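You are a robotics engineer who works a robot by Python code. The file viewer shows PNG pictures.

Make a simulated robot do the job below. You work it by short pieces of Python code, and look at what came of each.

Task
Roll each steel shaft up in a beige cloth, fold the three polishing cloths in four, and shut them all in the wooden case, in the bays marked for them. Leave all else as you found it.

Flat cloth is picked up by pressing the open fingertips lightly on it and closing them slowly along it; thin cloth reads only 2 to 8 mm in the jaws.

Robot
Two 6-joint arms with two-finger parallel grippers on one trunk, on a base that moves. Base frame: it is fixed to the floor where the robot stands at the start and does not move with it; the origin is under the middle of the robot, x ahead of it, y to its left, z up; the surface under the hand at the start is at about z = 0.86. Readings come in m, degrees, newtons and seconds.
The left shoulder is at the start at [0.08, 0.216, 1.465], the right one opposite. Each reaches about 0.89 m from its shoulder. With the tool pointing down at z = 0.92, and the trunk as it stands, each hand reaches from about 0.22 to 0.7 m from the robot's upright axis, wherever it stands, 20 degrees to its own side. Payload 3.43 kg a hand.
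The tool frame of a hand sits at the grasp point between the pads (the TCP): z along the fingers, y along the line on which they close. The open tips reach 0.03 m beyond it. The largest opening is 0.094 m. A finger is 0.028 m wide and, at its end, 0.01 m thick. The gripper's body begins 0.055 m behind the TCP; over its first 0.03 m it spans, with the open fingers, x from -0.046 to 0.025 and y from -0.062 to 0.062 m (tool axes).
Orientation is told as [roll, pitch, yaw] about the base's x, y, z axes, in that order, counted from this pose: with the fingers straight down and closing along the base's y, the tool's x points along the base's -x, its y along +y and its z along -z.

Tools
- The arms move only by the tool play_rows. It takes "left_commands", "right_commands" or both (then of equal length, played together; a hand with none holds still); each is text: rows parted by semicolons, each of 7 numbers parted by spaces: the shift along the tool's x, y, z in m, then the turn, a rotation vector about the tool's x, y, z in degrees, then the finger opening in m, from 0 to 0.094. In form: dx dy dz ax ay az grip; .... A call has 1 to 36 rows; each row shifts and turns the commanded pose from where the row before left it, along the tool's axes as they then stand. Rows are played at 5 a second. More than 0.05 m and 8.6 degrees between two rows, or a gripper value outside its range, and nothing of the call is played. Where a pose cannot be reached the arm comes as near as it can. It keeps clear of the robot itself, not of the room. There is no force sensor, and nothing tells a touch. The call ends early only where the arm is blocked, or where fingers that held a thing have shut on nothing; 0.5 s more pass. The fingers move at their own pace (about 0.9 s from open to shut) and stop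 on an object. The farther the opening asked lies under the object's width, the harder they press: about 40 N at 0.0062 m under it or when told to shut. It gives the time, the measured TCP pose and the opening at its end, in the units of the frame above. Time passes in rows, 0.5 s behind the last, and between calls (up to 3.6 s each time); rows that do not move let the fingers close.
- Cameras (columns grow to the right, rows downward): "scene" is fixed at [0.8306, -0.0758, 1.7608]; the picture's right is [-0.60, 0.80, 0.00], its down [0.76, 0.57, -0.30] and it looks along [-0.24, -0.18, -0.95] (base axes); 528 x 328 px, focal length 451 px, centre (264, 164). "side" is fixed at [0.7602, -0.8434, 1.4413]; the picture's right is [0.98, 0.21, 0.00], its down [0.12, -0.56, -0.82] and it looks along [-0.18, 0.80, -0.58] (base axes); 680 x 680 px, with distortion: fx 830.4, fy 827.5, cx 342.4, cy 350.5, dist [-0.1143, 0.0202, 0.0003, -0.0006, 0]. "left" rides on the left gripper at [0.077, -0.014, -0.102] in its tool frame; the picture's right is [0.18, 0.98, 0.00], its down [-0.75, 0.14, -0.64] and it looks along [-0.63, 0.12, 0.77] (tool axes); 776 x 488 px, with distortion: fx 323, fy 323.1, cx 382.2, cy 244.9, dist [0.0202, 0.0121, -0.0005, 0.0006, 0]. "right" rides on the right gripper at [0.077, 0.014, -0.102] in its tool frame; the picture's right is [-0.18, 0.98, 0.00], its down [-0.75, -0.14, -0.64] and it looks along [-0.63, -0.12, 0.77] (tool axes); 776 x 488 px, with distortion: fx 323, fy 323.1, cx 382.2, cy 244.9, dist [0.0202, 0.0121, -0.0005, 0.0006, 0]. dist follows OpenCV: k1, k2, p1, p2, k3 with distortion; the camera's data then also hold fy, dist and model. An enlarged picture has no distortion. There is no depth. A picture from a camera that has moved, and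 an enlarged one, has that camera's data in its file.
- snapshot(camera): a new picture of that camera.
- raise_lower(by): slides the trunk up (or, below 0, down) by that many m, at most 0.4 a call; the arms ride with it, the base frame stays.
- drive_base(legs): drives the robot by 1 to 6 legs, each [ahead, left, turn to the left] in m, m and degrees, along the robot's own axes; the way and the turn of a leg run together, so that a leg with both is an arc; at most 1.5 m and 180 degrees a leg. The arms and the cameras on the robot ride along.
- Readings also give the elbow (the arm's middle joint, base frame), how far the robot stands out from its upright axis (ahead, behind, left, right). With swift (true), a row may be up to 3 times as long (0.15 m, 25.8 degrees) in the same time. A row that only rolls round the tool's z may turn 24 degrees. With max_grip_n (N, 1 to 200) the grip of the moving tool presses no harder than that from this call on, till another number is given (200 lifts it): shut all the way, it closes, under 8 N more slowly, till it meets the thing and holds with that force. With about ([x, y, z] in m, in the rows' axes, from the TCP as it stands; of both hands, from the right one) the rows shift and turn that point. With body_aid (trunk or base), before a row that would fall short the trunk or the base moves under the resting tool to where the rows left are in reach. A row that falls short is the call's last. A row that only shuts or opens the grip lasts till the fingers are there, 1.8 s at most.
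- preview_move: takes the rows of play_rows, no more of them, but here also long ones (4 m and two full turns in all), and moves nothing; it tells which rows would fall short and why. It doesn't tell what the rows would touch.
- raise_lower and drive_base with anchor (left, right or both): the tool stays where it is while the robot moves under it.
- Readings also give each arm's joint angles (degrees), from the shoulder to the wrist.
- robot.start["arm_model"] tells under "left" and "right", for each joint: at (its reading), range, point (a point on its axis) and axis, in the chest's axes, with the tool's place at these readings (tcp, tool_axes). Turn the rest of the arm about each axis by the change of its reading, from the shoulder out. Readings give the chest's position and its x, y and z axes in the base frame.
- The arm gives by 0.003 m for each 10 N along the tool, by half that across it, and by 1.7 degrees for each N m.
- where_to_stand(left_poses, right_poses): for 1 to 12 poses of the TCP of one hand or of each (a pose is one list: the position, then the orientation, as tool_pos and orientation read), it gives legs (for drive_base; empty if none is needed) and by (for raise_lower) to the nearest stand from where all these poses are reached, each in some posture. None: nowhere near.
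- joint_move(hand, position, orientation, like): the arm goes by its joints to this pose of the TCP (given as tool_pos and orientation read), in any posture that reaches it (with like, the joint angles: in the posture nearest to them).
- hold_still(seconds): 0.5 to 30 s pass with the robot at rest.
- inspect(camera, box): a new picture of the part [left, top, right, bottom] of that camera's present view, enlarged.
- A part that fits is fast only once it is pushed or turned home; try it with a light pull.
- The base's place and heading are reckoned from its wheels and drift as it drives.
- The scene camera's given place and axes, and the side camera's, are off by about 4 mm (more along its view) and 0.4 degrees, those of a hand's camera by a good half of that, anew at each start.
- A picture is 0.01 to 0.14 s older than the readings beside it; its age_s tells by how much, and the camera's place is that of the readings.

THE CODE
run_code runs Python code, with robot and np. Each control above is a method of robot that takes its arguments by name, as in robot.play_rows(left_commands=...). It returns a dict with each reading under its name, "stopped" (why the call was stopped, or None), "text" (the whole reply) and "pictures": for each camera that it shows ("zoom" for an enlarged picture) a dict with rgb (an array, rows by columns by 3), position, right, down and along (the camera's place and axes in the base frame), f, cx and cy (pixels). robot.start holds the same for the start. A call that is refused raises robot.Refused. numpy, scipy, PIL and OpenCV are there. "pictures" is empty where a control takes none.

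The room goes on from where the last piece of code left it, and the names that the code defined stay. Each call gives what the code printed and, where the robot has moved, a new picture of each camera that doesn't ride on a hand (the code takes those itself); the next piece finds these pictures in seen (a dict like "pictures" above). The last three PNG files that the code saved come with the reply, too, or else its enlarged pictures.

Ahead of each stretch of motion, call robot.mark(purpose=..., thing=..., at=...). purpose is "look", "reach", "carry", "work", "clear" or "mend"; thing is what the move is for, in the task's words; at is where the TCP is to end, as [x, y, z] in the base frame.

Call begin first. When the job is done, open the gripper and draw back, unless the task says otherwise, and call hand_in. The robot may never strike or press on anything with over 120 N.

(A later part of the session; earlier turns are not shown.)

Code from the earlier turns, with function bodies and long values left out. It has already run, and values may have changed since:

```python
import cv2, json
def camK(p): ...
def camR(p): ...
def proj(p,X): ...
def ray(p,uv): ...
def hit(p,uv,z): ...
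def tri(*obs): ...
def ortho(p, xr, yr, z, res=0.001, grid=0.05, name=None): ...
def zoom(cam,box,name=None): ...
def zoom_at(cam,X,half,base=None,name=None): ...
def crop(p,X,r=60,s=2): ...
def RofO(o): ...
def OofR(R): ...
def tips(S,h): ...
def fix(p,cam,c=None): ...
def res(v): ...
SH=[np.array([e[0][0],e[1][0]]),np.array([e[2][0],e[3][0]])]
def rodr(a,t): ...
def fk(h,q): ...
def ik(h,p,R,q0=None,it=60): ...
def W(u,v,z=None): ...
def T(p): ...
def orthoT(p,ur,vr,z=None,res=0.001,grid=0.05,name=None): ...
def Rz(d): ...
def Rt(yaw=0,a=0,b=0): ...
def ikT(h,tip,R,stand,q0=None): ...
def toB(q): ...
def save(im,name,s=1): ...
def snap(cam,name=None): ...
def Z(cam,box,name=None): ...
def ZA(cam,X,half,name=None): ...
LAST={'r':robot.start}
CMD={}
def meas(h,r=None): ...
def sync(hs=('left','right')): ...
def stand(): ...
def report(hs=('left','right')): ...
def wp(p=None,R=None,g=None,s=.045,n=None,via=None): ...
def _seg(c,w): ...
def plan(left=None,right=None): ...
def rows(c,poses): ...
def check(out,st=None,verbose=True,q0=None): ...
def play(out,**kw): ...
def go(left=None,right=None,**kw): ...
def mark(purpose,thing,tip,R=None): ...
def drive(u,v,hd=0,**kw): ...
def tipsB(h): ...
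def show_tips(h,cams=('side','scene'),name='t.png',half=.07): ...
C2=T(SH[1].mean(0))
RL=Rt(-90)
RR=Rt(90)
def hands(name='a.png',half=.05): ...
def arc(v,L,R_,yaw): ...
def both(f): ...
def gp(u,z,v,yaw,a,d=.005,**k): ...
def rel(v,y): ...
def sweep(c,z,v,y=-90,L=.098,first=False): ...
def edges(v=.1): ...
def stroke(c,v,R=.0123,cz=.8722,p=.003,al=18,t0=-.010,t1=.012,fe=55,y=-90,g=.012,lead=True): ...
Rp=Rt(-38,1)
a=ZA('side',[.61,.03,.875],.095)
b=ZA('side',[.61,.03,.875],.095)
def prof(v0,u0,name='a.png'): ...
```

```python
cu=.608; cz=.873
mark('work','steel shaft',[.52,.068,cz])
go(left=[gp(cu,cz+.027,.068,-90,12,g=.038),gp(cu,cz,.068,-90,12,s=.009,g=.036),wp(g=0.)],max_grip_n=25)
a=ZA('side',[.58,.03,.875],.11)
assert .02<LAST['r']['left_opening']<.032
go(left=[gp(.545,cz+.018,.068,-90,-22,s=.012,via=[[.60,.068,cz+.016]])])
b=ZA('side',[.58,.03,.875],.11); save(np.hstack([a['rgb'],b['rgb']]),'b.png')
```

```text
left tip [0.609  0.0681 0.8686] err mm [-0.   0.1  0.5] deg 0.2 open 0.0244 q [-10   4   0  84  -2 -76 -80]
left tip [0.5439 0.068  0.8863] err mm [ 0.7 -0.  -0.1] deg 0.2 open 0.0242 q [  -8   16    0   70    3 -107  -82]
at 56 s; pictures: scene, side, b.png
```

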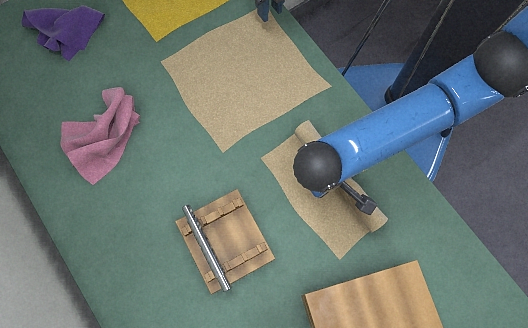

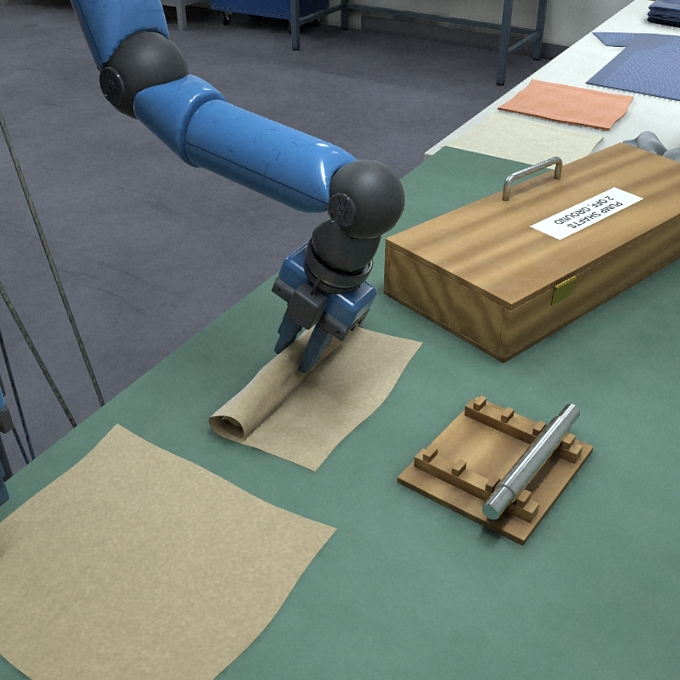

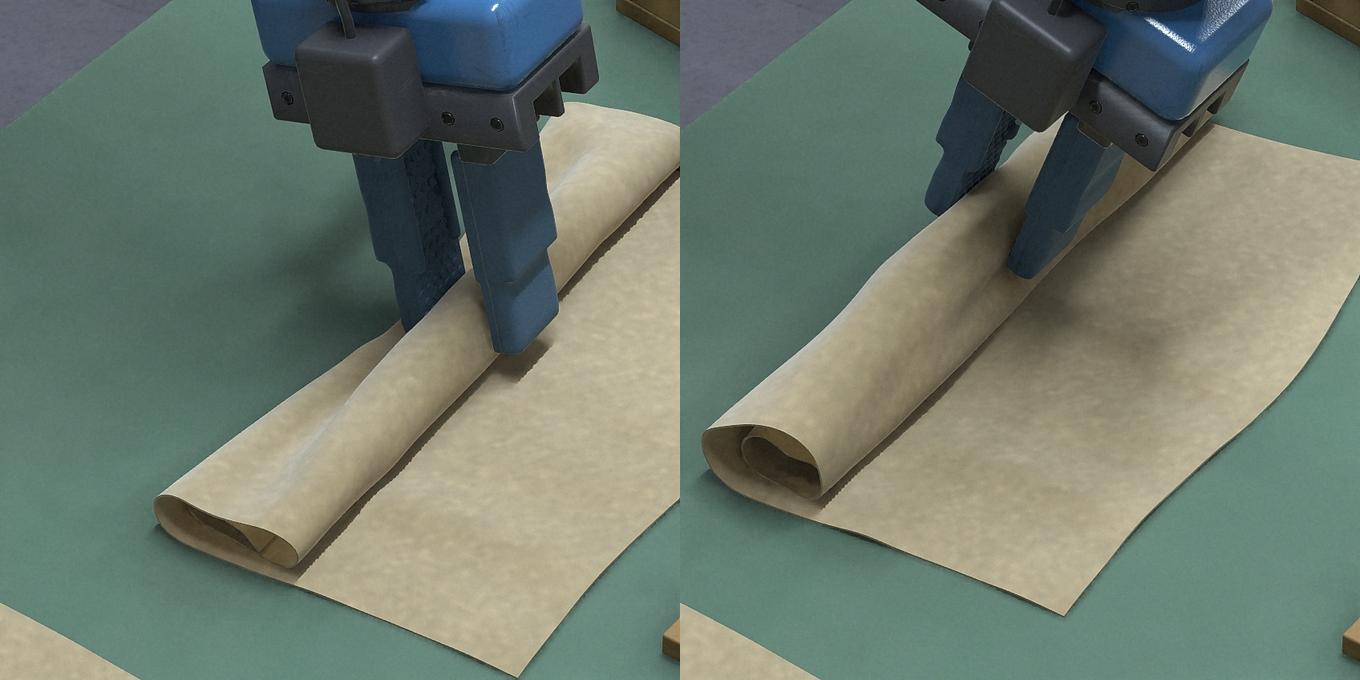

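```python
go(left=[gp(.515,cz+.002,.068,-90,-24,s=.008)])
a=ZA('side',[.55,.03,.875],.11)
mark('clear','steel shaft',[.50,.068,.90])
R_=Rt(-90,-24); t=np.array([.515,.068,cz+.002])+R_[:,2]*.005; e=np.array([-np.cos(np.radians(24)),0,np.sin(np.radians(24))])
go(left=[wp(t+e*.003,g=.034,n=2),wp(),wp([.522,.068,.900],Rt(-90,-10),s=.012),wp([.495,.068,.903],Rp,.05)])
b=ZA('side',[.55,.03,.875],.11); save(np.hstack([a['rgb'],b['rgb']]),'b.png'); prof(.068,.52)
```

```text
left tip [0.5134 0.0681 0.8716] err mm [0.4 0.1 1.1] deg 0.2 open 0.0242 q [  -9   13    0   71    4 -107  -81]
left tip [0.4954 0.0684 0.9037] err mm [0.4 0.4 0.7] deg 0.2 open 0.0503 q [-12  -7   0 104   0 -95 -26]
at 60 s; pictures: scene, side, b.png, a.png
```

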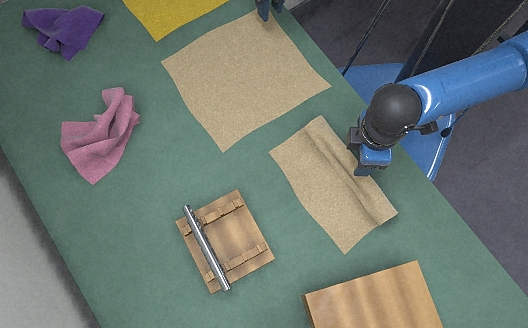

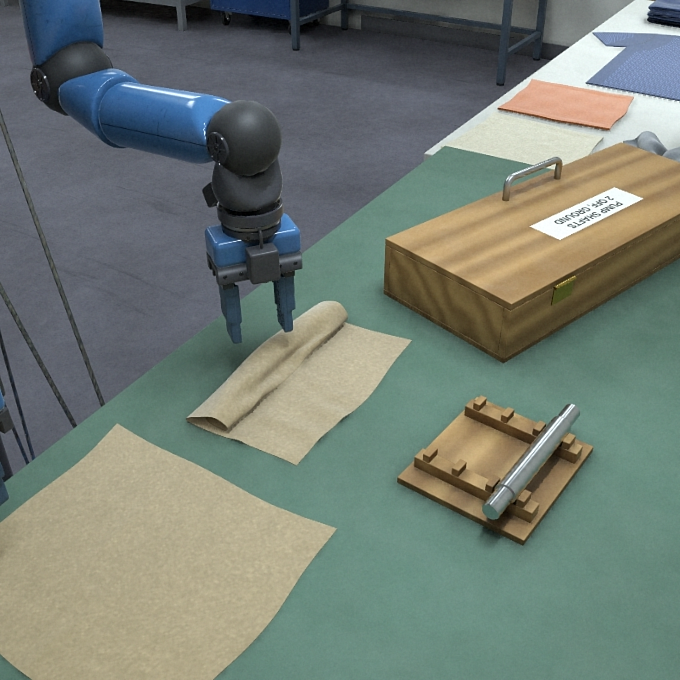

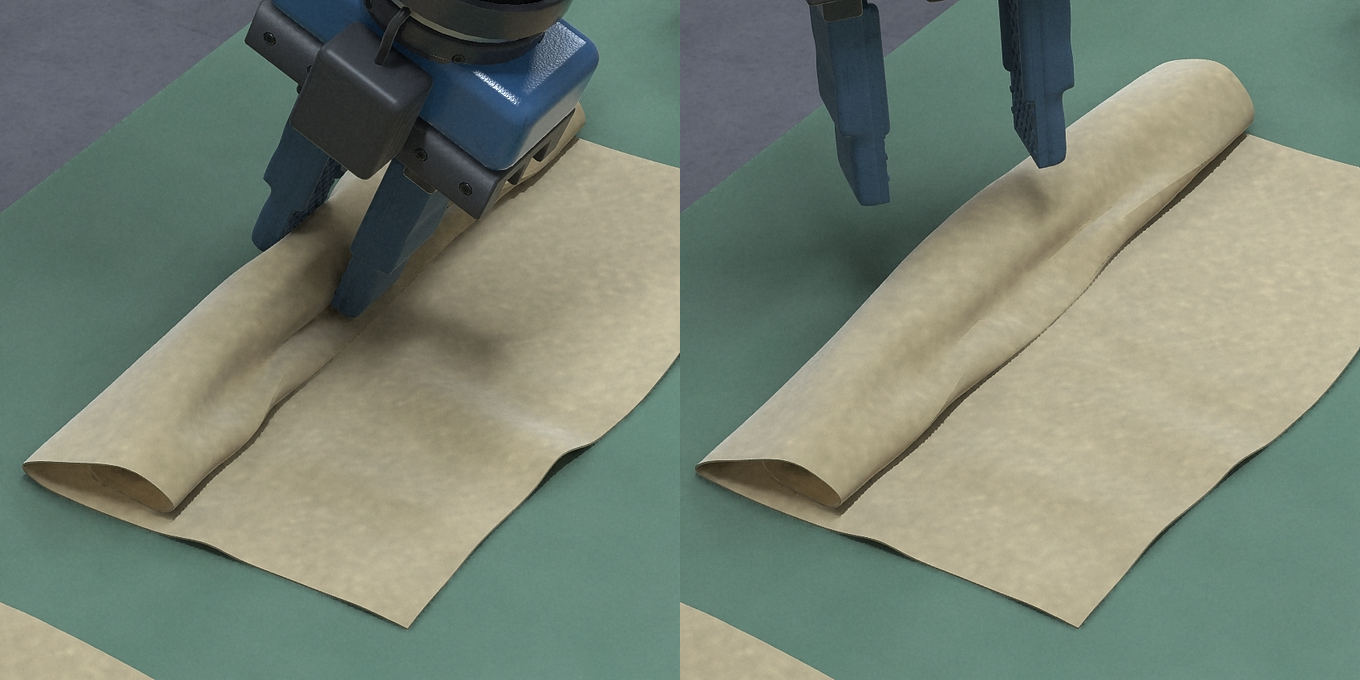

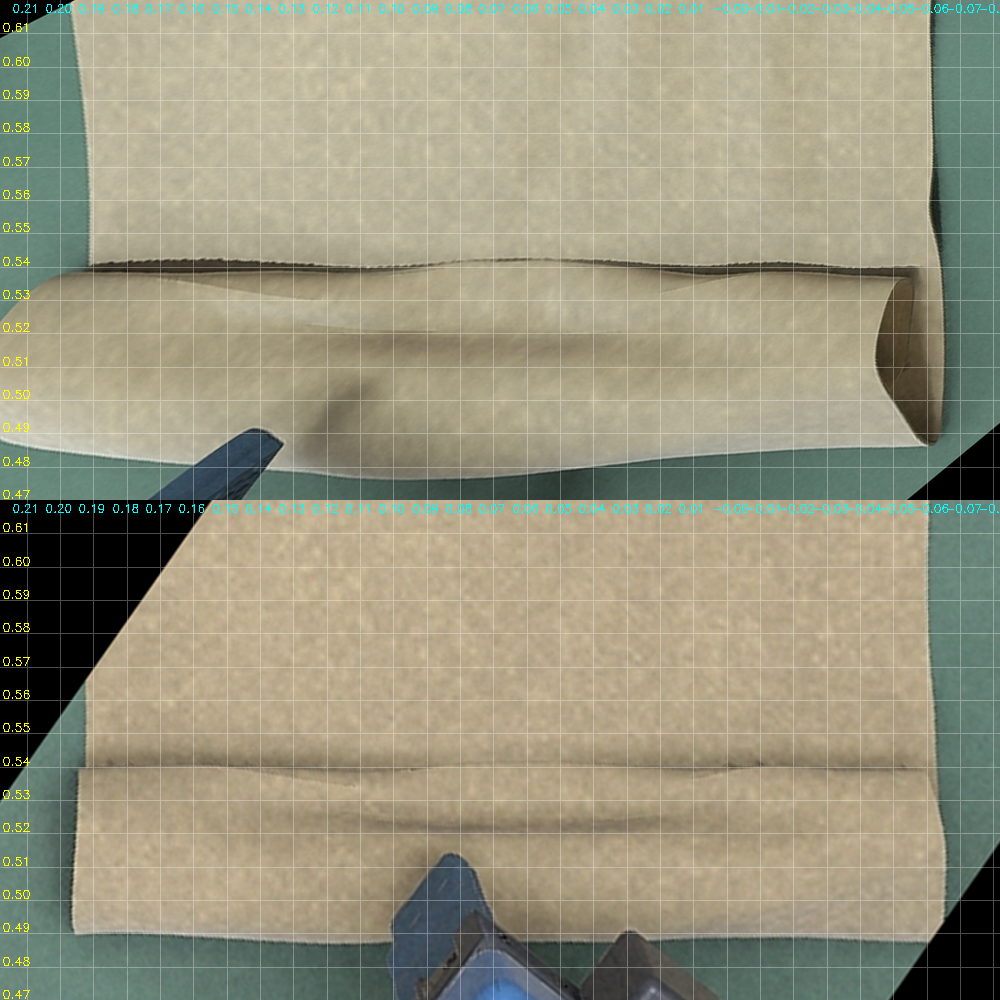

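```python
mark('work','steel shaft',[.582,.068,.882])
go(left=[wp([.487,.068,.891]),wp([.487,.068,.8822],s=.009),wp([.580,.068,.8828],s=.012)])
a=ZA('side',[.56,.03,.875],.11)
go(left=[wp([.580,.068,.891]),wp([.545,.068,.903])])
b=ZA('side',[.56,.03,.875],.11); save(np.hstack([a['rgb'],b['rgb']]),'b.png'); prof(.068,.54)
```

```text
left tip [0.5808 0.0685 0.8849] err mm [0.8 0.5 2.1] deg 0.4 open 0.0503 q [-10   7   0  85   0 -91 -29]
left tip [0.5459 0.0683 0.903 ] err mm [0.9 0.3 0. ] deg 0.0 open 0.0503 q [-10   1   0  95   0 -95 -28]
at 64 s; pictures: scene, side, b.png, a.png
```

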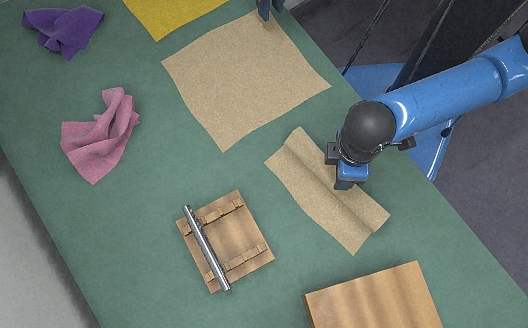

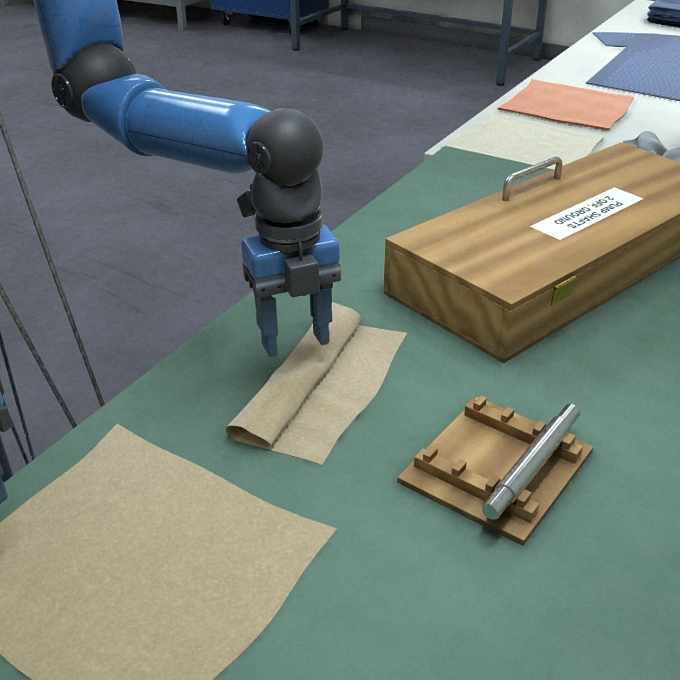

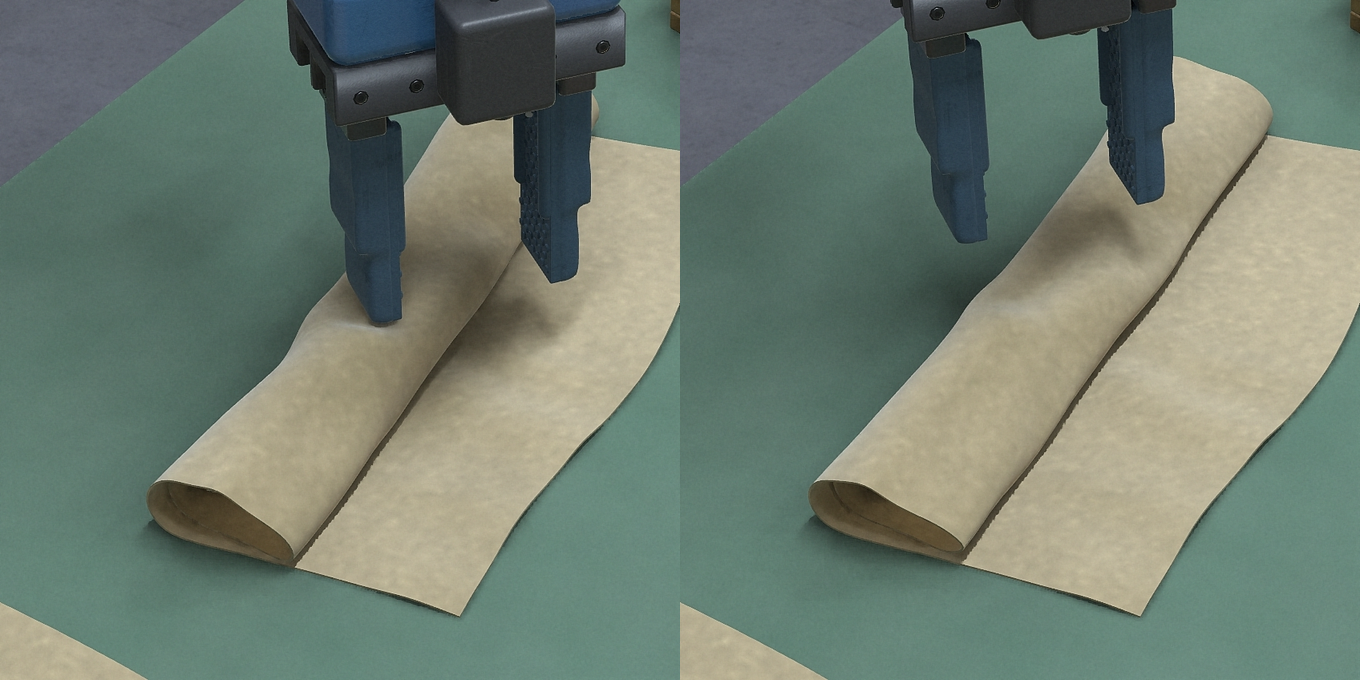

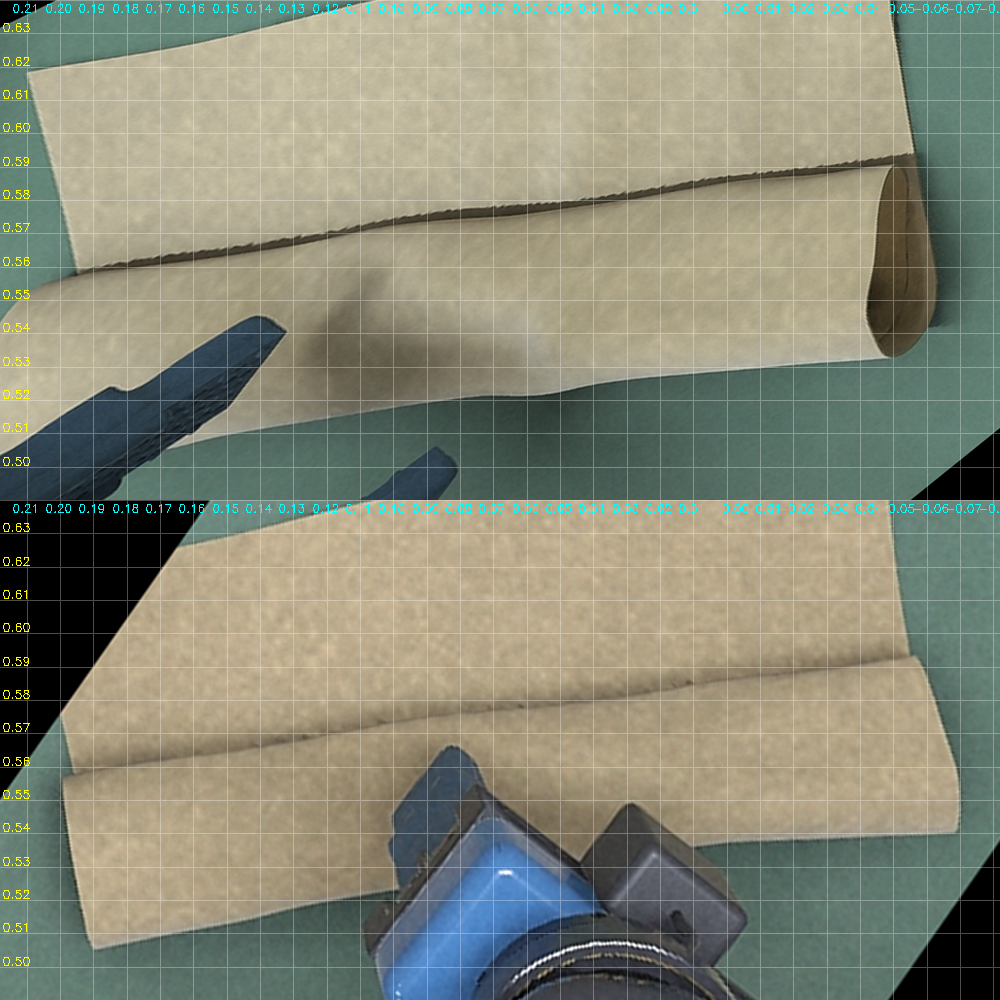

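```python
def stroke(h,c,v,yaw,z,t0=.020,L=.088,zend=None,y0=-38,s=.012,lift=True):
    Q=Rz(yaw); d=Q[:,0]; C=np.array([c,v,z]); R=Q@Rt(y0,1); p0=C-d*t0; p1=p0+d*L; p1[2]=z+.0007 if zend is None else zend
    return [wp(p0+[0,0,.010],R,.05,s=.03),wp(p0,s=.011),wp(p1,s=s)]
o=stroke('left',.553,.070,7.5,.8832)
mark('work','steel shaft',o[-1]['p'])
go(left=o)
a=ZA('side',[.59,.03,.875],.11)
p=CMD['left'][0]; go(left=[wp(p+[0,0,.009]),wp(p+[-.04,-.005,.02])])
b=ZA('side',[.59,.03,.875],.11); save(np.hstack([a['rgb'],b['rgb']]),'b.png'); prof(.068,.58)
```

```text
left tip [0.6222 0.0794 0.8851] err mm [1.8 0.6 1.2] deg 0.5 open 0.0503 q [ -7  13   0  76   0 -89 -23]
left tip [0.5809 0.0743 0.9038] err mm [ 0.5  0.4 -0.1] deg 0.2 open 0.0503 q [ -9   6   0  89   0 -94 -22]
at 67 s; pictures: scene, side, b.png, a.png
```

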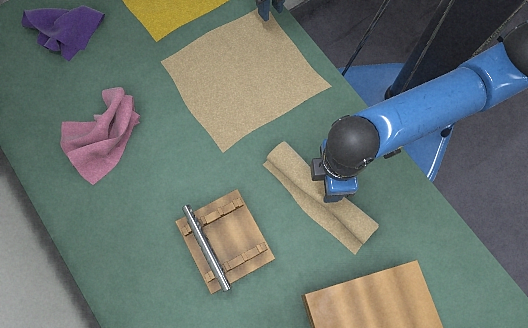

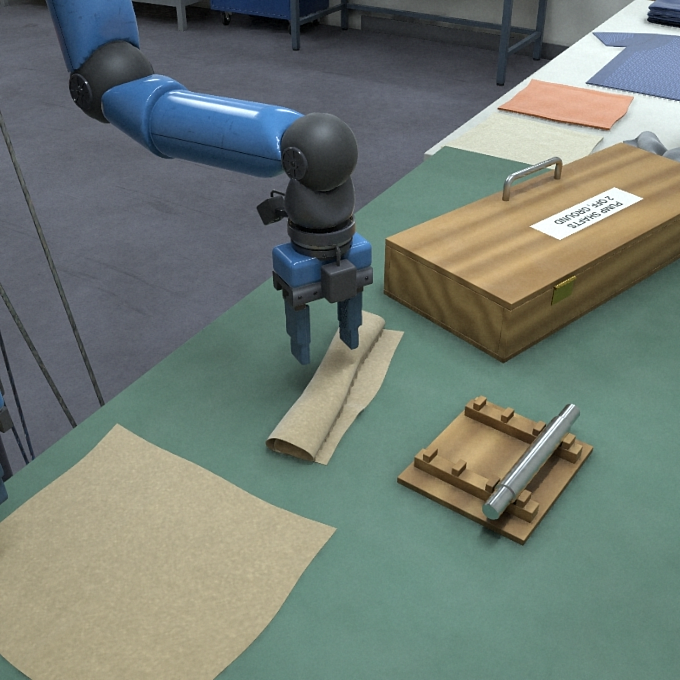

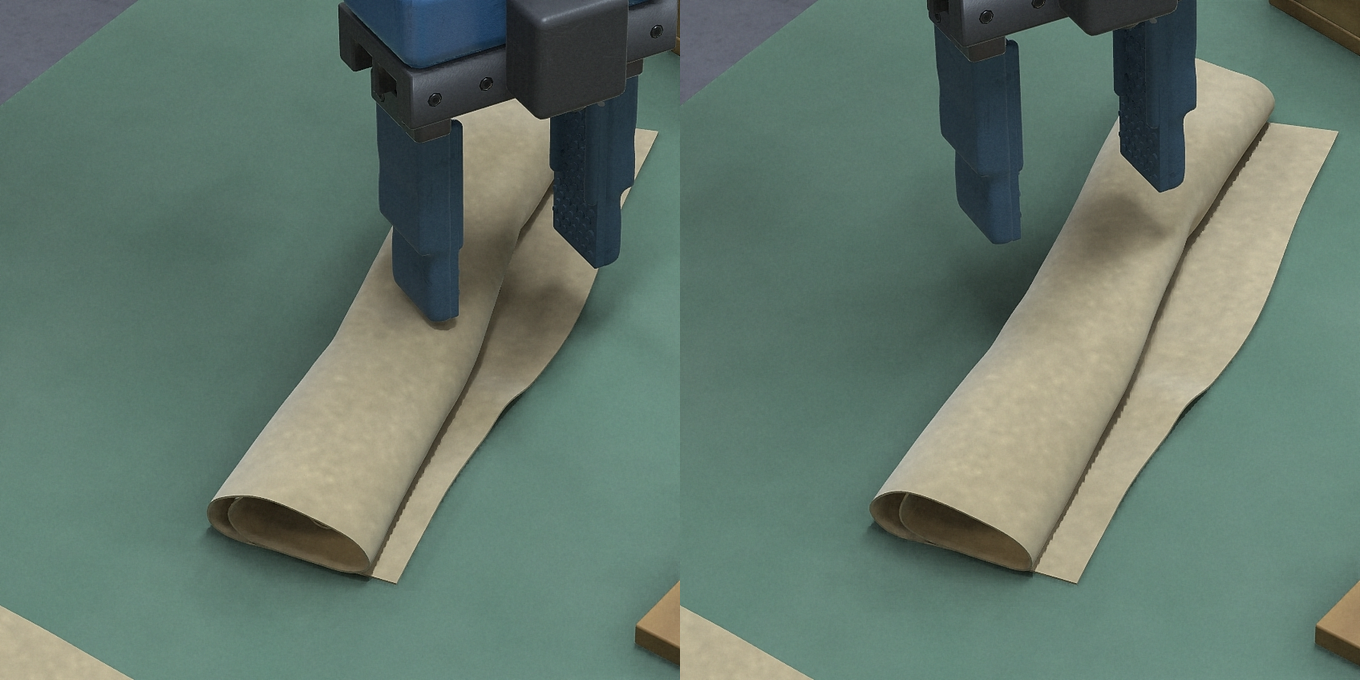

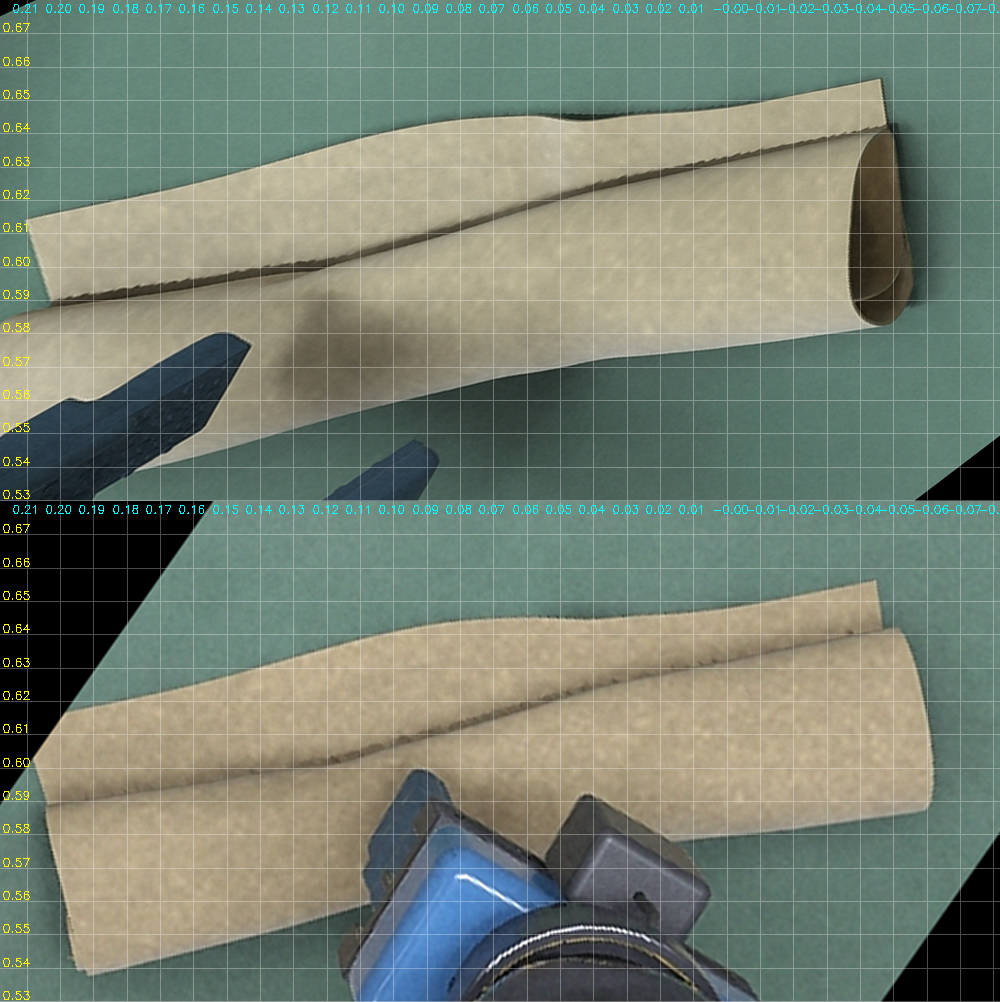

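```python
o=stroke('left',.593,.085,11,.8836,L=.080)
mark('work','steel shaft',o[-1]['p'])
go(left=o)
a=ZA('side',[.62,.05,.875],.11)
p=CMD['left'][0]; mark('clear','steel shaft',p+[.03,-.01,.06]); go(left=[wp(p+[0,0,.012]),wp(p+[.02,-.01,.05])])
b=ZA('side',[.62,.05,.875],.11); save(np.hstack([a['rgb'],b['rgb']]),'b.png'); prof(.08,.61)
```

```text
left tip [0.6533 0.0969 0.8856] err mm [1.4 0.4 1.3] deg 0.6 open 0.0503 q [ -5  19   0  69   0 -87 -22]
left tip [0.6732 0.0864 0.9345] err mm [ 1.3 -0.   0.2] deg 0.4 open 0.0503 q [ -6  21   0  73   0 -94 -21]
at 71 s; pictures: scene, side, b.png, a.png
```

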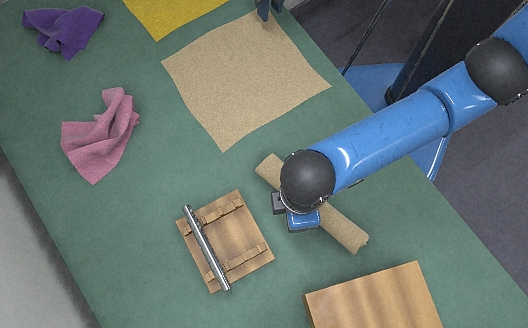

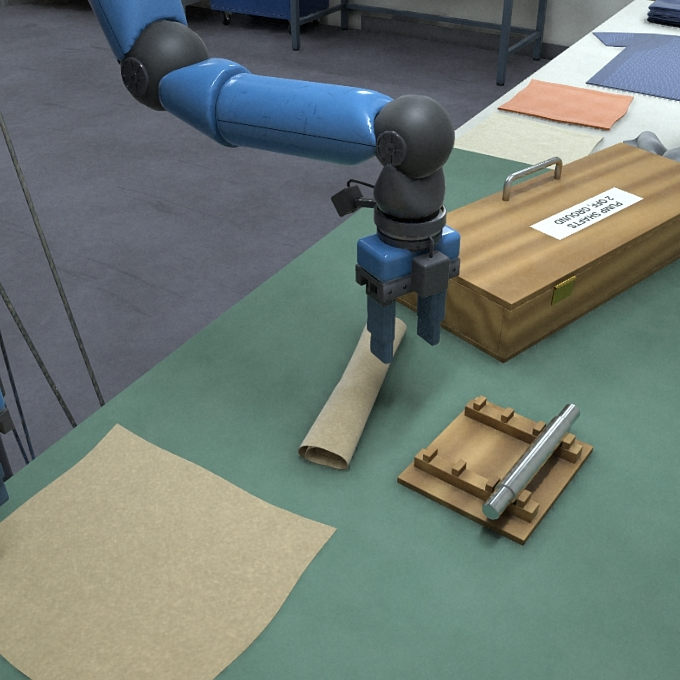

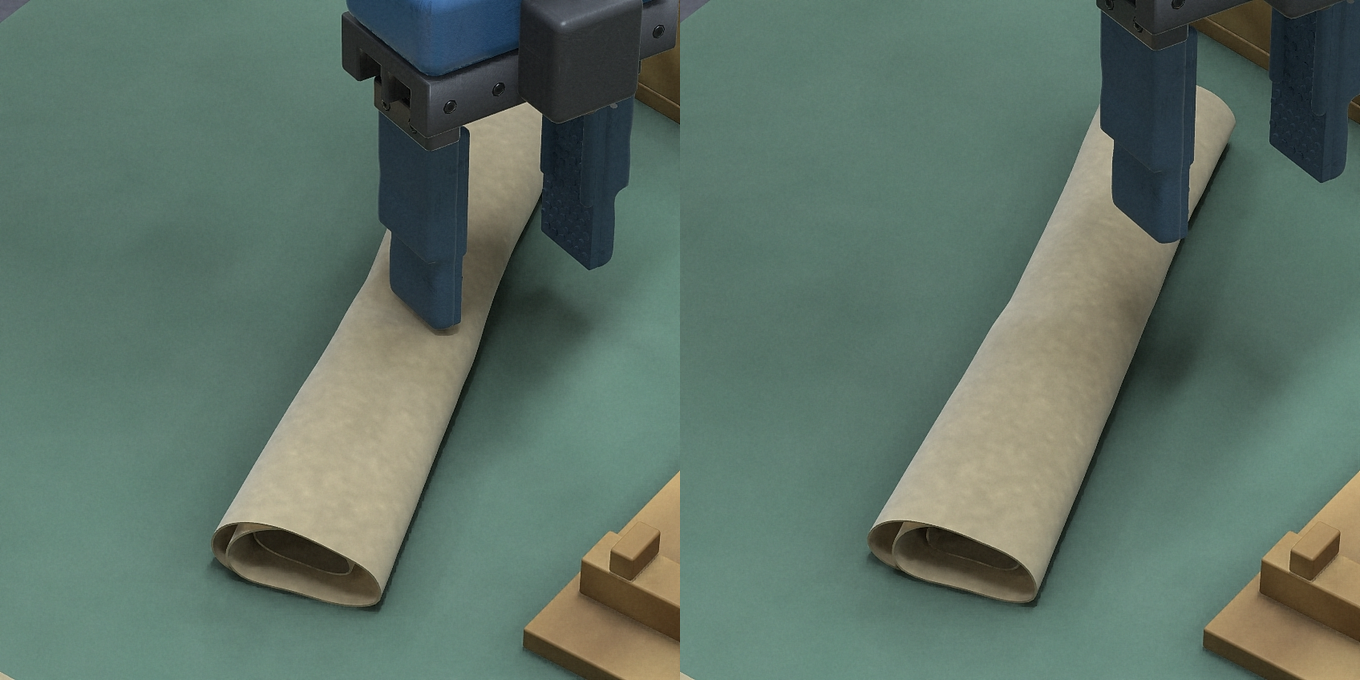

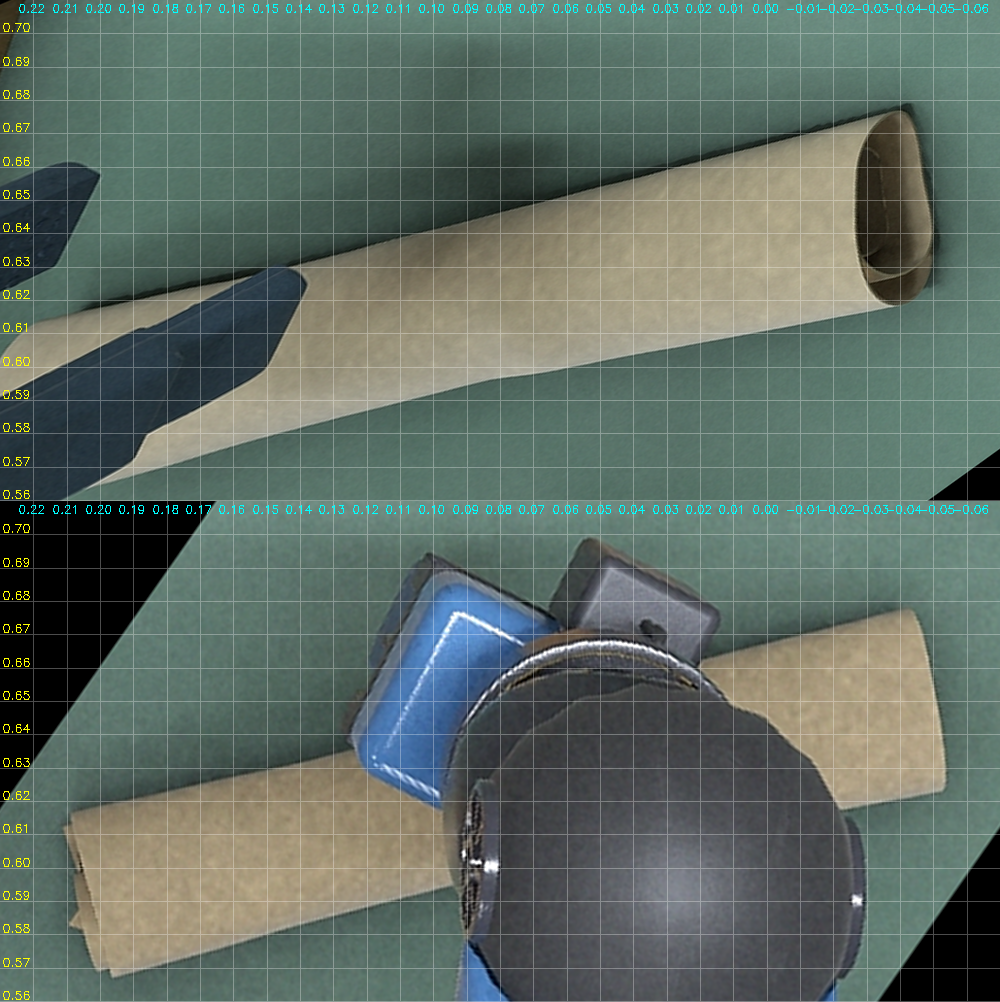

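```python
for a in(20,25,30,35,40):
    R_=Rz(-6.3)@Rt(-90,a); q,e=ikT('left',C2+R_[:,2]*.007,R_,stand(),LAST['r']['left_joint angles']); print(a,q.round(),round(e,4))
ortho(ZA('scene',[.52,-.24,.86],.19),(.38,.74),(-.42,-.06),.8605,.0004,.02,name='a.png')
ortho(snap('right'),(.38,.56),(-.42,-.06),.8605,.0004,.02,name='b.png');
```

```text
20 [ -9.  53.   0.   5.  -1. -38. -87.] 0.0275
25 [ -9.  50.   0.   8.  -2. -34. -87.] 0.0192
30 [ -9.  44.   0.  18.  -2. -32. -86.] 0.0052
35 [ -9.  41.   0.  22.  -3. -28. -85.] 0.0001
40 [ -9.  36.   0.  29.  -4. -25. -85.] 0.0
at 71 s; pictures: a.png, b.png
```

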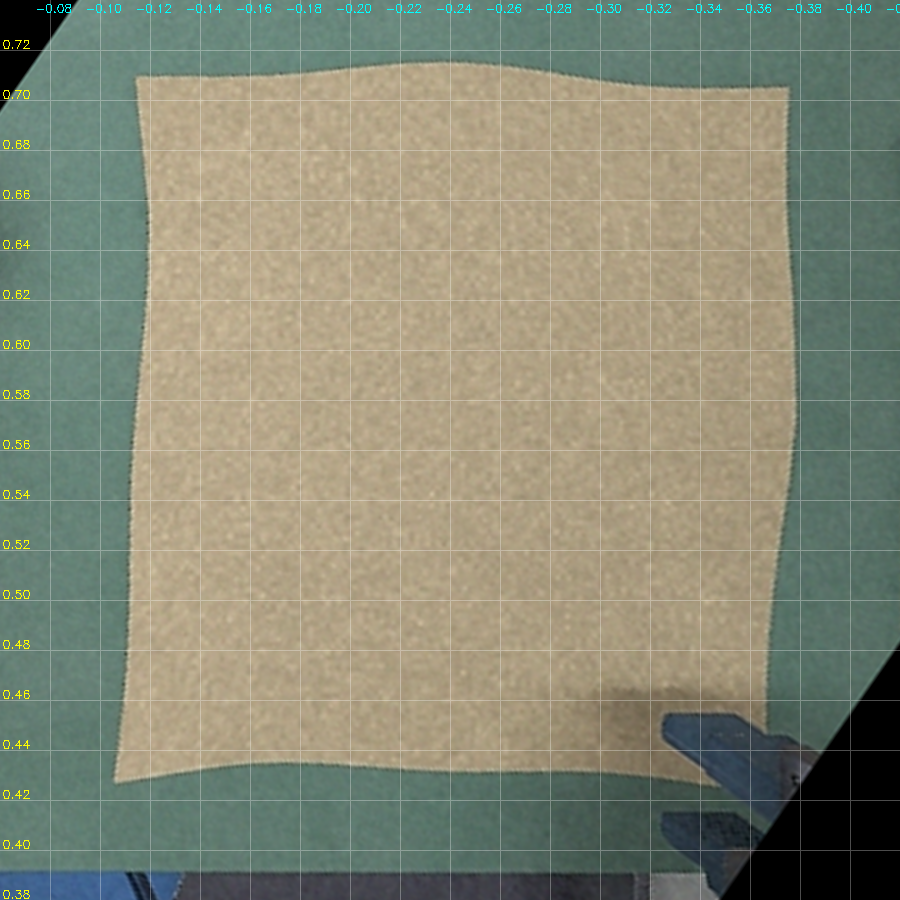

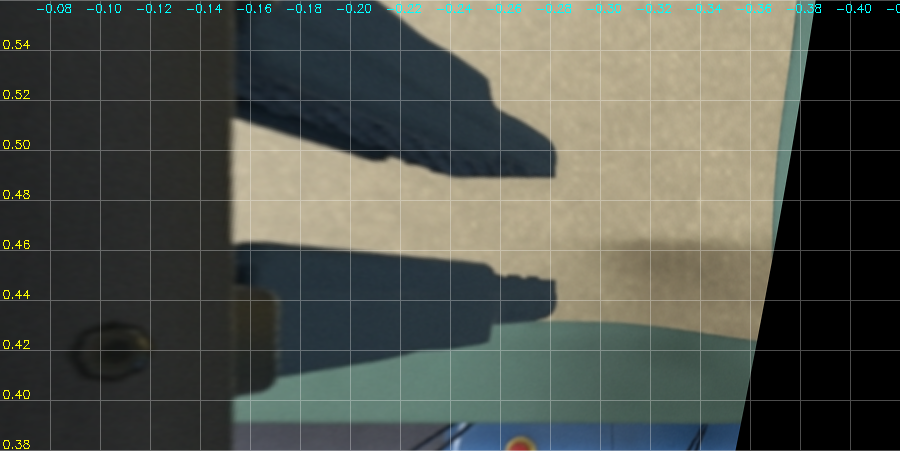

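```python
sync()
Rg=Rz(-6.3)@Rt(-90,37); g2=C2+Rg[:,2]*.007
mark('reach','steel shaft',g2,Rg)
go(left=[wp(g2-Rg[:,2]*.035,Rg,.038,via=[g2-Rg[:,2]*.085])],right=[wp([.45,-.41,.92])])
p=snap('left'); im=p['rgb'].copy()
for q in proj(p,np.array([T(SH[1][0]),C2,T(SH[1][1])])): cv2.circle(im,tuple(map(int,q)),3,(255,0,0),-1)
t,R_,_=meas('left')
for q in proj(p,np.array([t+R_[:,2]*.028])): cv2.circle(im,tuple(map(int,q)),3,(0,255,0),-1)
save(im,'a.png')
```

```text
left tip [0.8258 0.0382 0.9144] err mm [0.  0.1 0.3] deg 0.2 open 0.0392 q [ -9  28   0  51  -2 -42 -86]
right tip [ 0.4499 -0.4104  0.92  ] err mm [-0.1 -0.4  0. ] deg 0.0 open 0.0255 q [  24  -12    0  111    0  -99 -113]
at 73 s; pictures: scene, side, a.png
```

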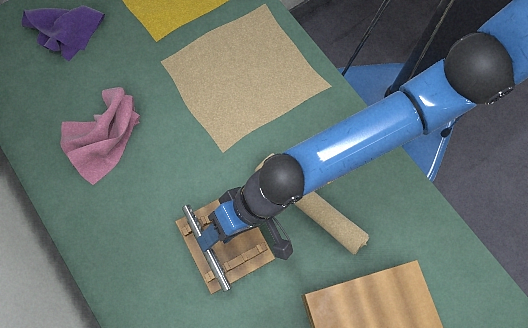

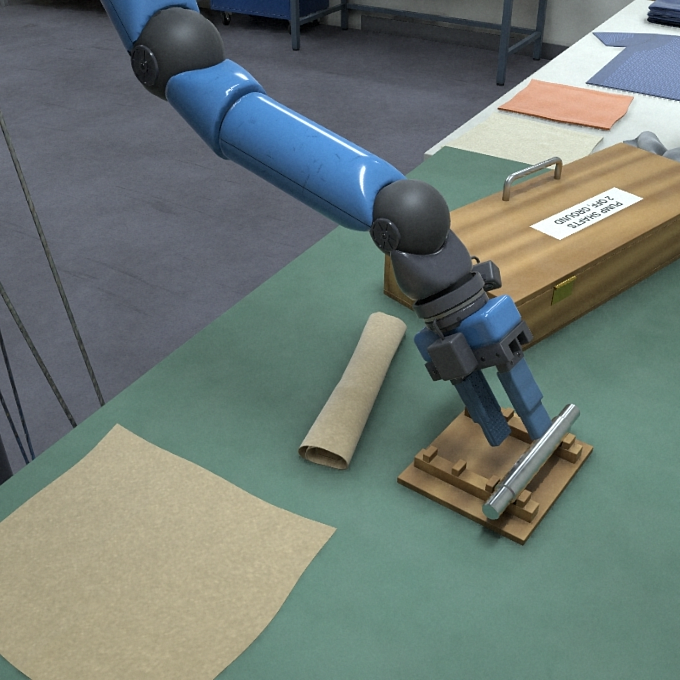

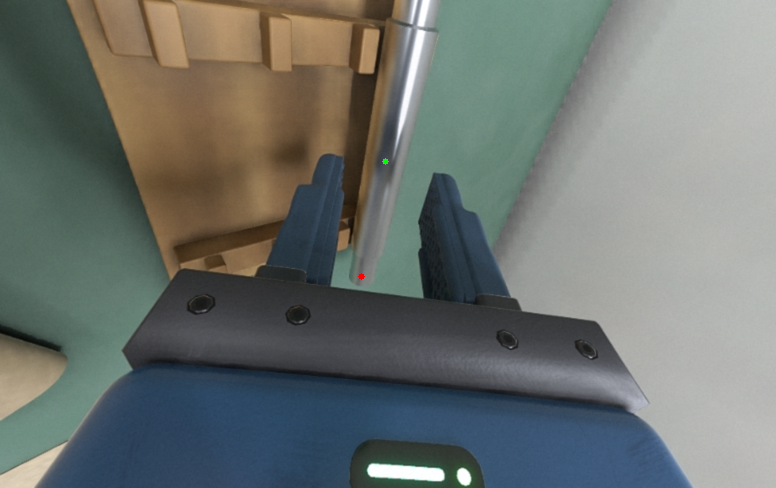

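```python
go(left=[wp(g2,s=.018),wp(g=0.0)],max_grip_n=30)
assert .015<LAST['r']['left_opening']<.026
tB=np.array([.499,-.239,.8632])
mark('carry','steel shaft',tB)
go(left=[wp(g2+[-.008,0,.035],s=.02),wp(tB+[0,0,.015],Rt(-90),via=[[.76,-.03,.96],[.5,-.239,.95]],s=.04),wp(tB,s=.006)])
z=ZA('side',tB+[0,0,.01],.07,'b.png'); ortho(snap('right'),(.38,.56),(-.42,-.06),.8605,.0004,.02,name='a.png');
```

```text
left tip [0.8468 0.0357 0.8868] err mm [ 0.1 -0.2  0.6] deg 0.3 open 0.0218 q [ -9  38   0  26  -3 -28 -86]
left tip [ 0.4994 -0.2392  0.8639] err mm [ 0.4 -0.2  0.7] deg 0.4 open 0.0218 q [-50  23   0  58   0 -81 -40]
at 79 s; pictures: scene, side, b.png, a.png
```

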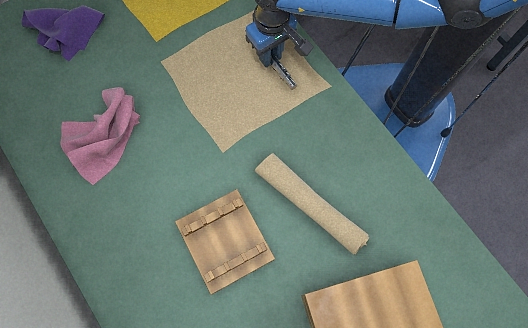

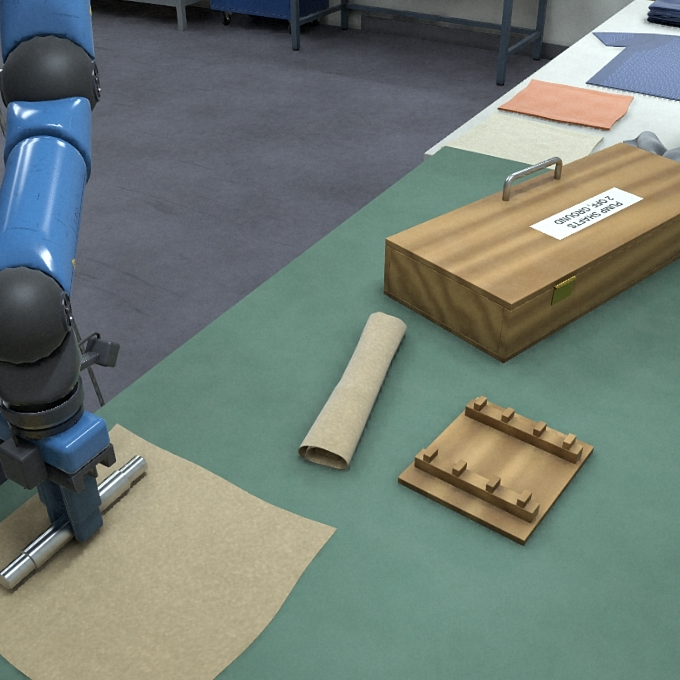

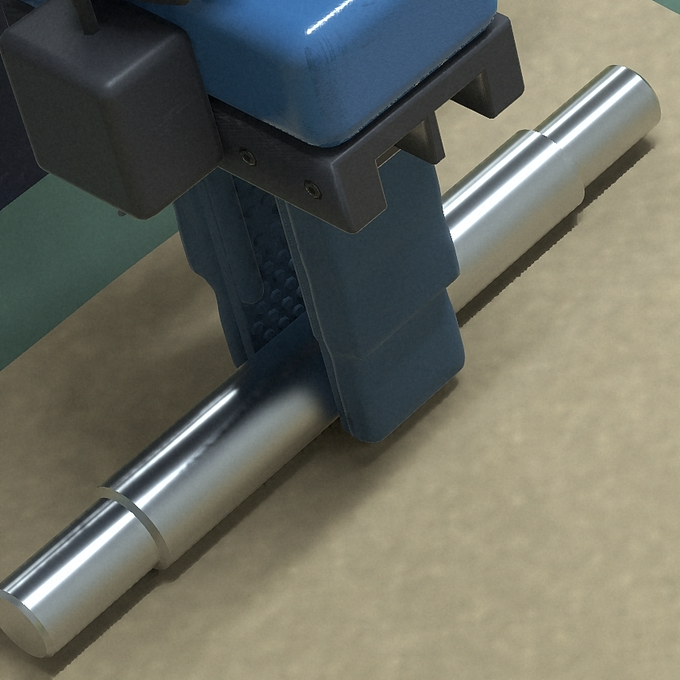

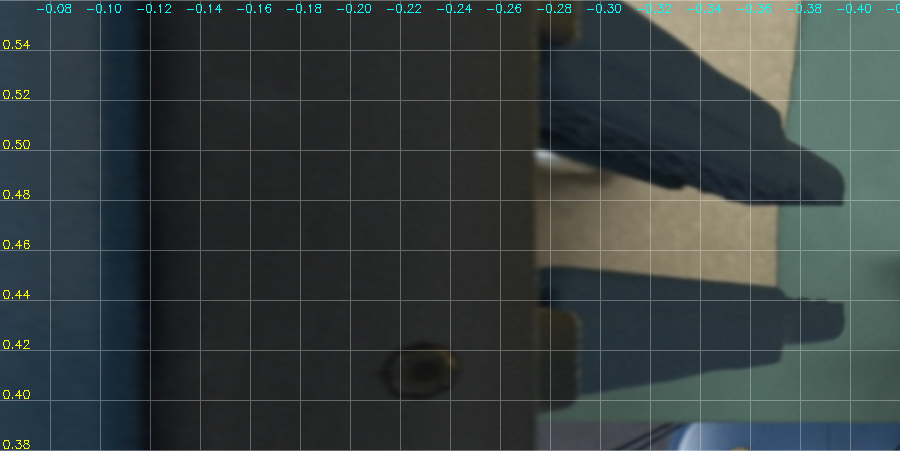

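```python
vl,vr=-.163,-.315
pl=np.array([.4345+.018,vl,.859]); pr=np.array([.430+.018,vr,.859])
mark('clear','steel shaft',tB+[0,0,.03])
go(left=[wp(g=.034,n=2),wp(tB+[0,0,.03],s=.02)])
mark('reach','beige cloth',pl)
go(left=[wp(pl+[0,0,.012],RL,.026,via=[pl+[0,0,.045]],s=.03),wp(pl,s=.005)],right=[wp(pr+[0,0,.012],RR,.026,via=[pr+[0,-.02,.05]],s=.03),wp(pr,s=.005)],max_grip_n=40)
save(np.vstack([ortho(snap(h),(.40,.54),(-.40,-.08),.871,.0003,.01) for h in('left','right')]),'a.png')
```

```text
left tip [ 0.4982 -0.238   0.8927] err mm [-0.8  1.  -0.5] deg 0.4 open 0.0337 q [-50  22   0  66   0 -87 -40]
left tip [ 0.4525 -0.1626  0.8613] err mm [-0.   0.4  2.3] deg 0.1 open 0.0258 q [-48   7   0  80   0 -87 -42]
right tip [ 0.4482 -0.315   0.861 ] err mm [ 0.2 -0.   2. ] deg 0.2 open 0.0255 q [  4 -15   0 103   0 -88 -94]
at 82 s; pictures: scene, side, a.png
```

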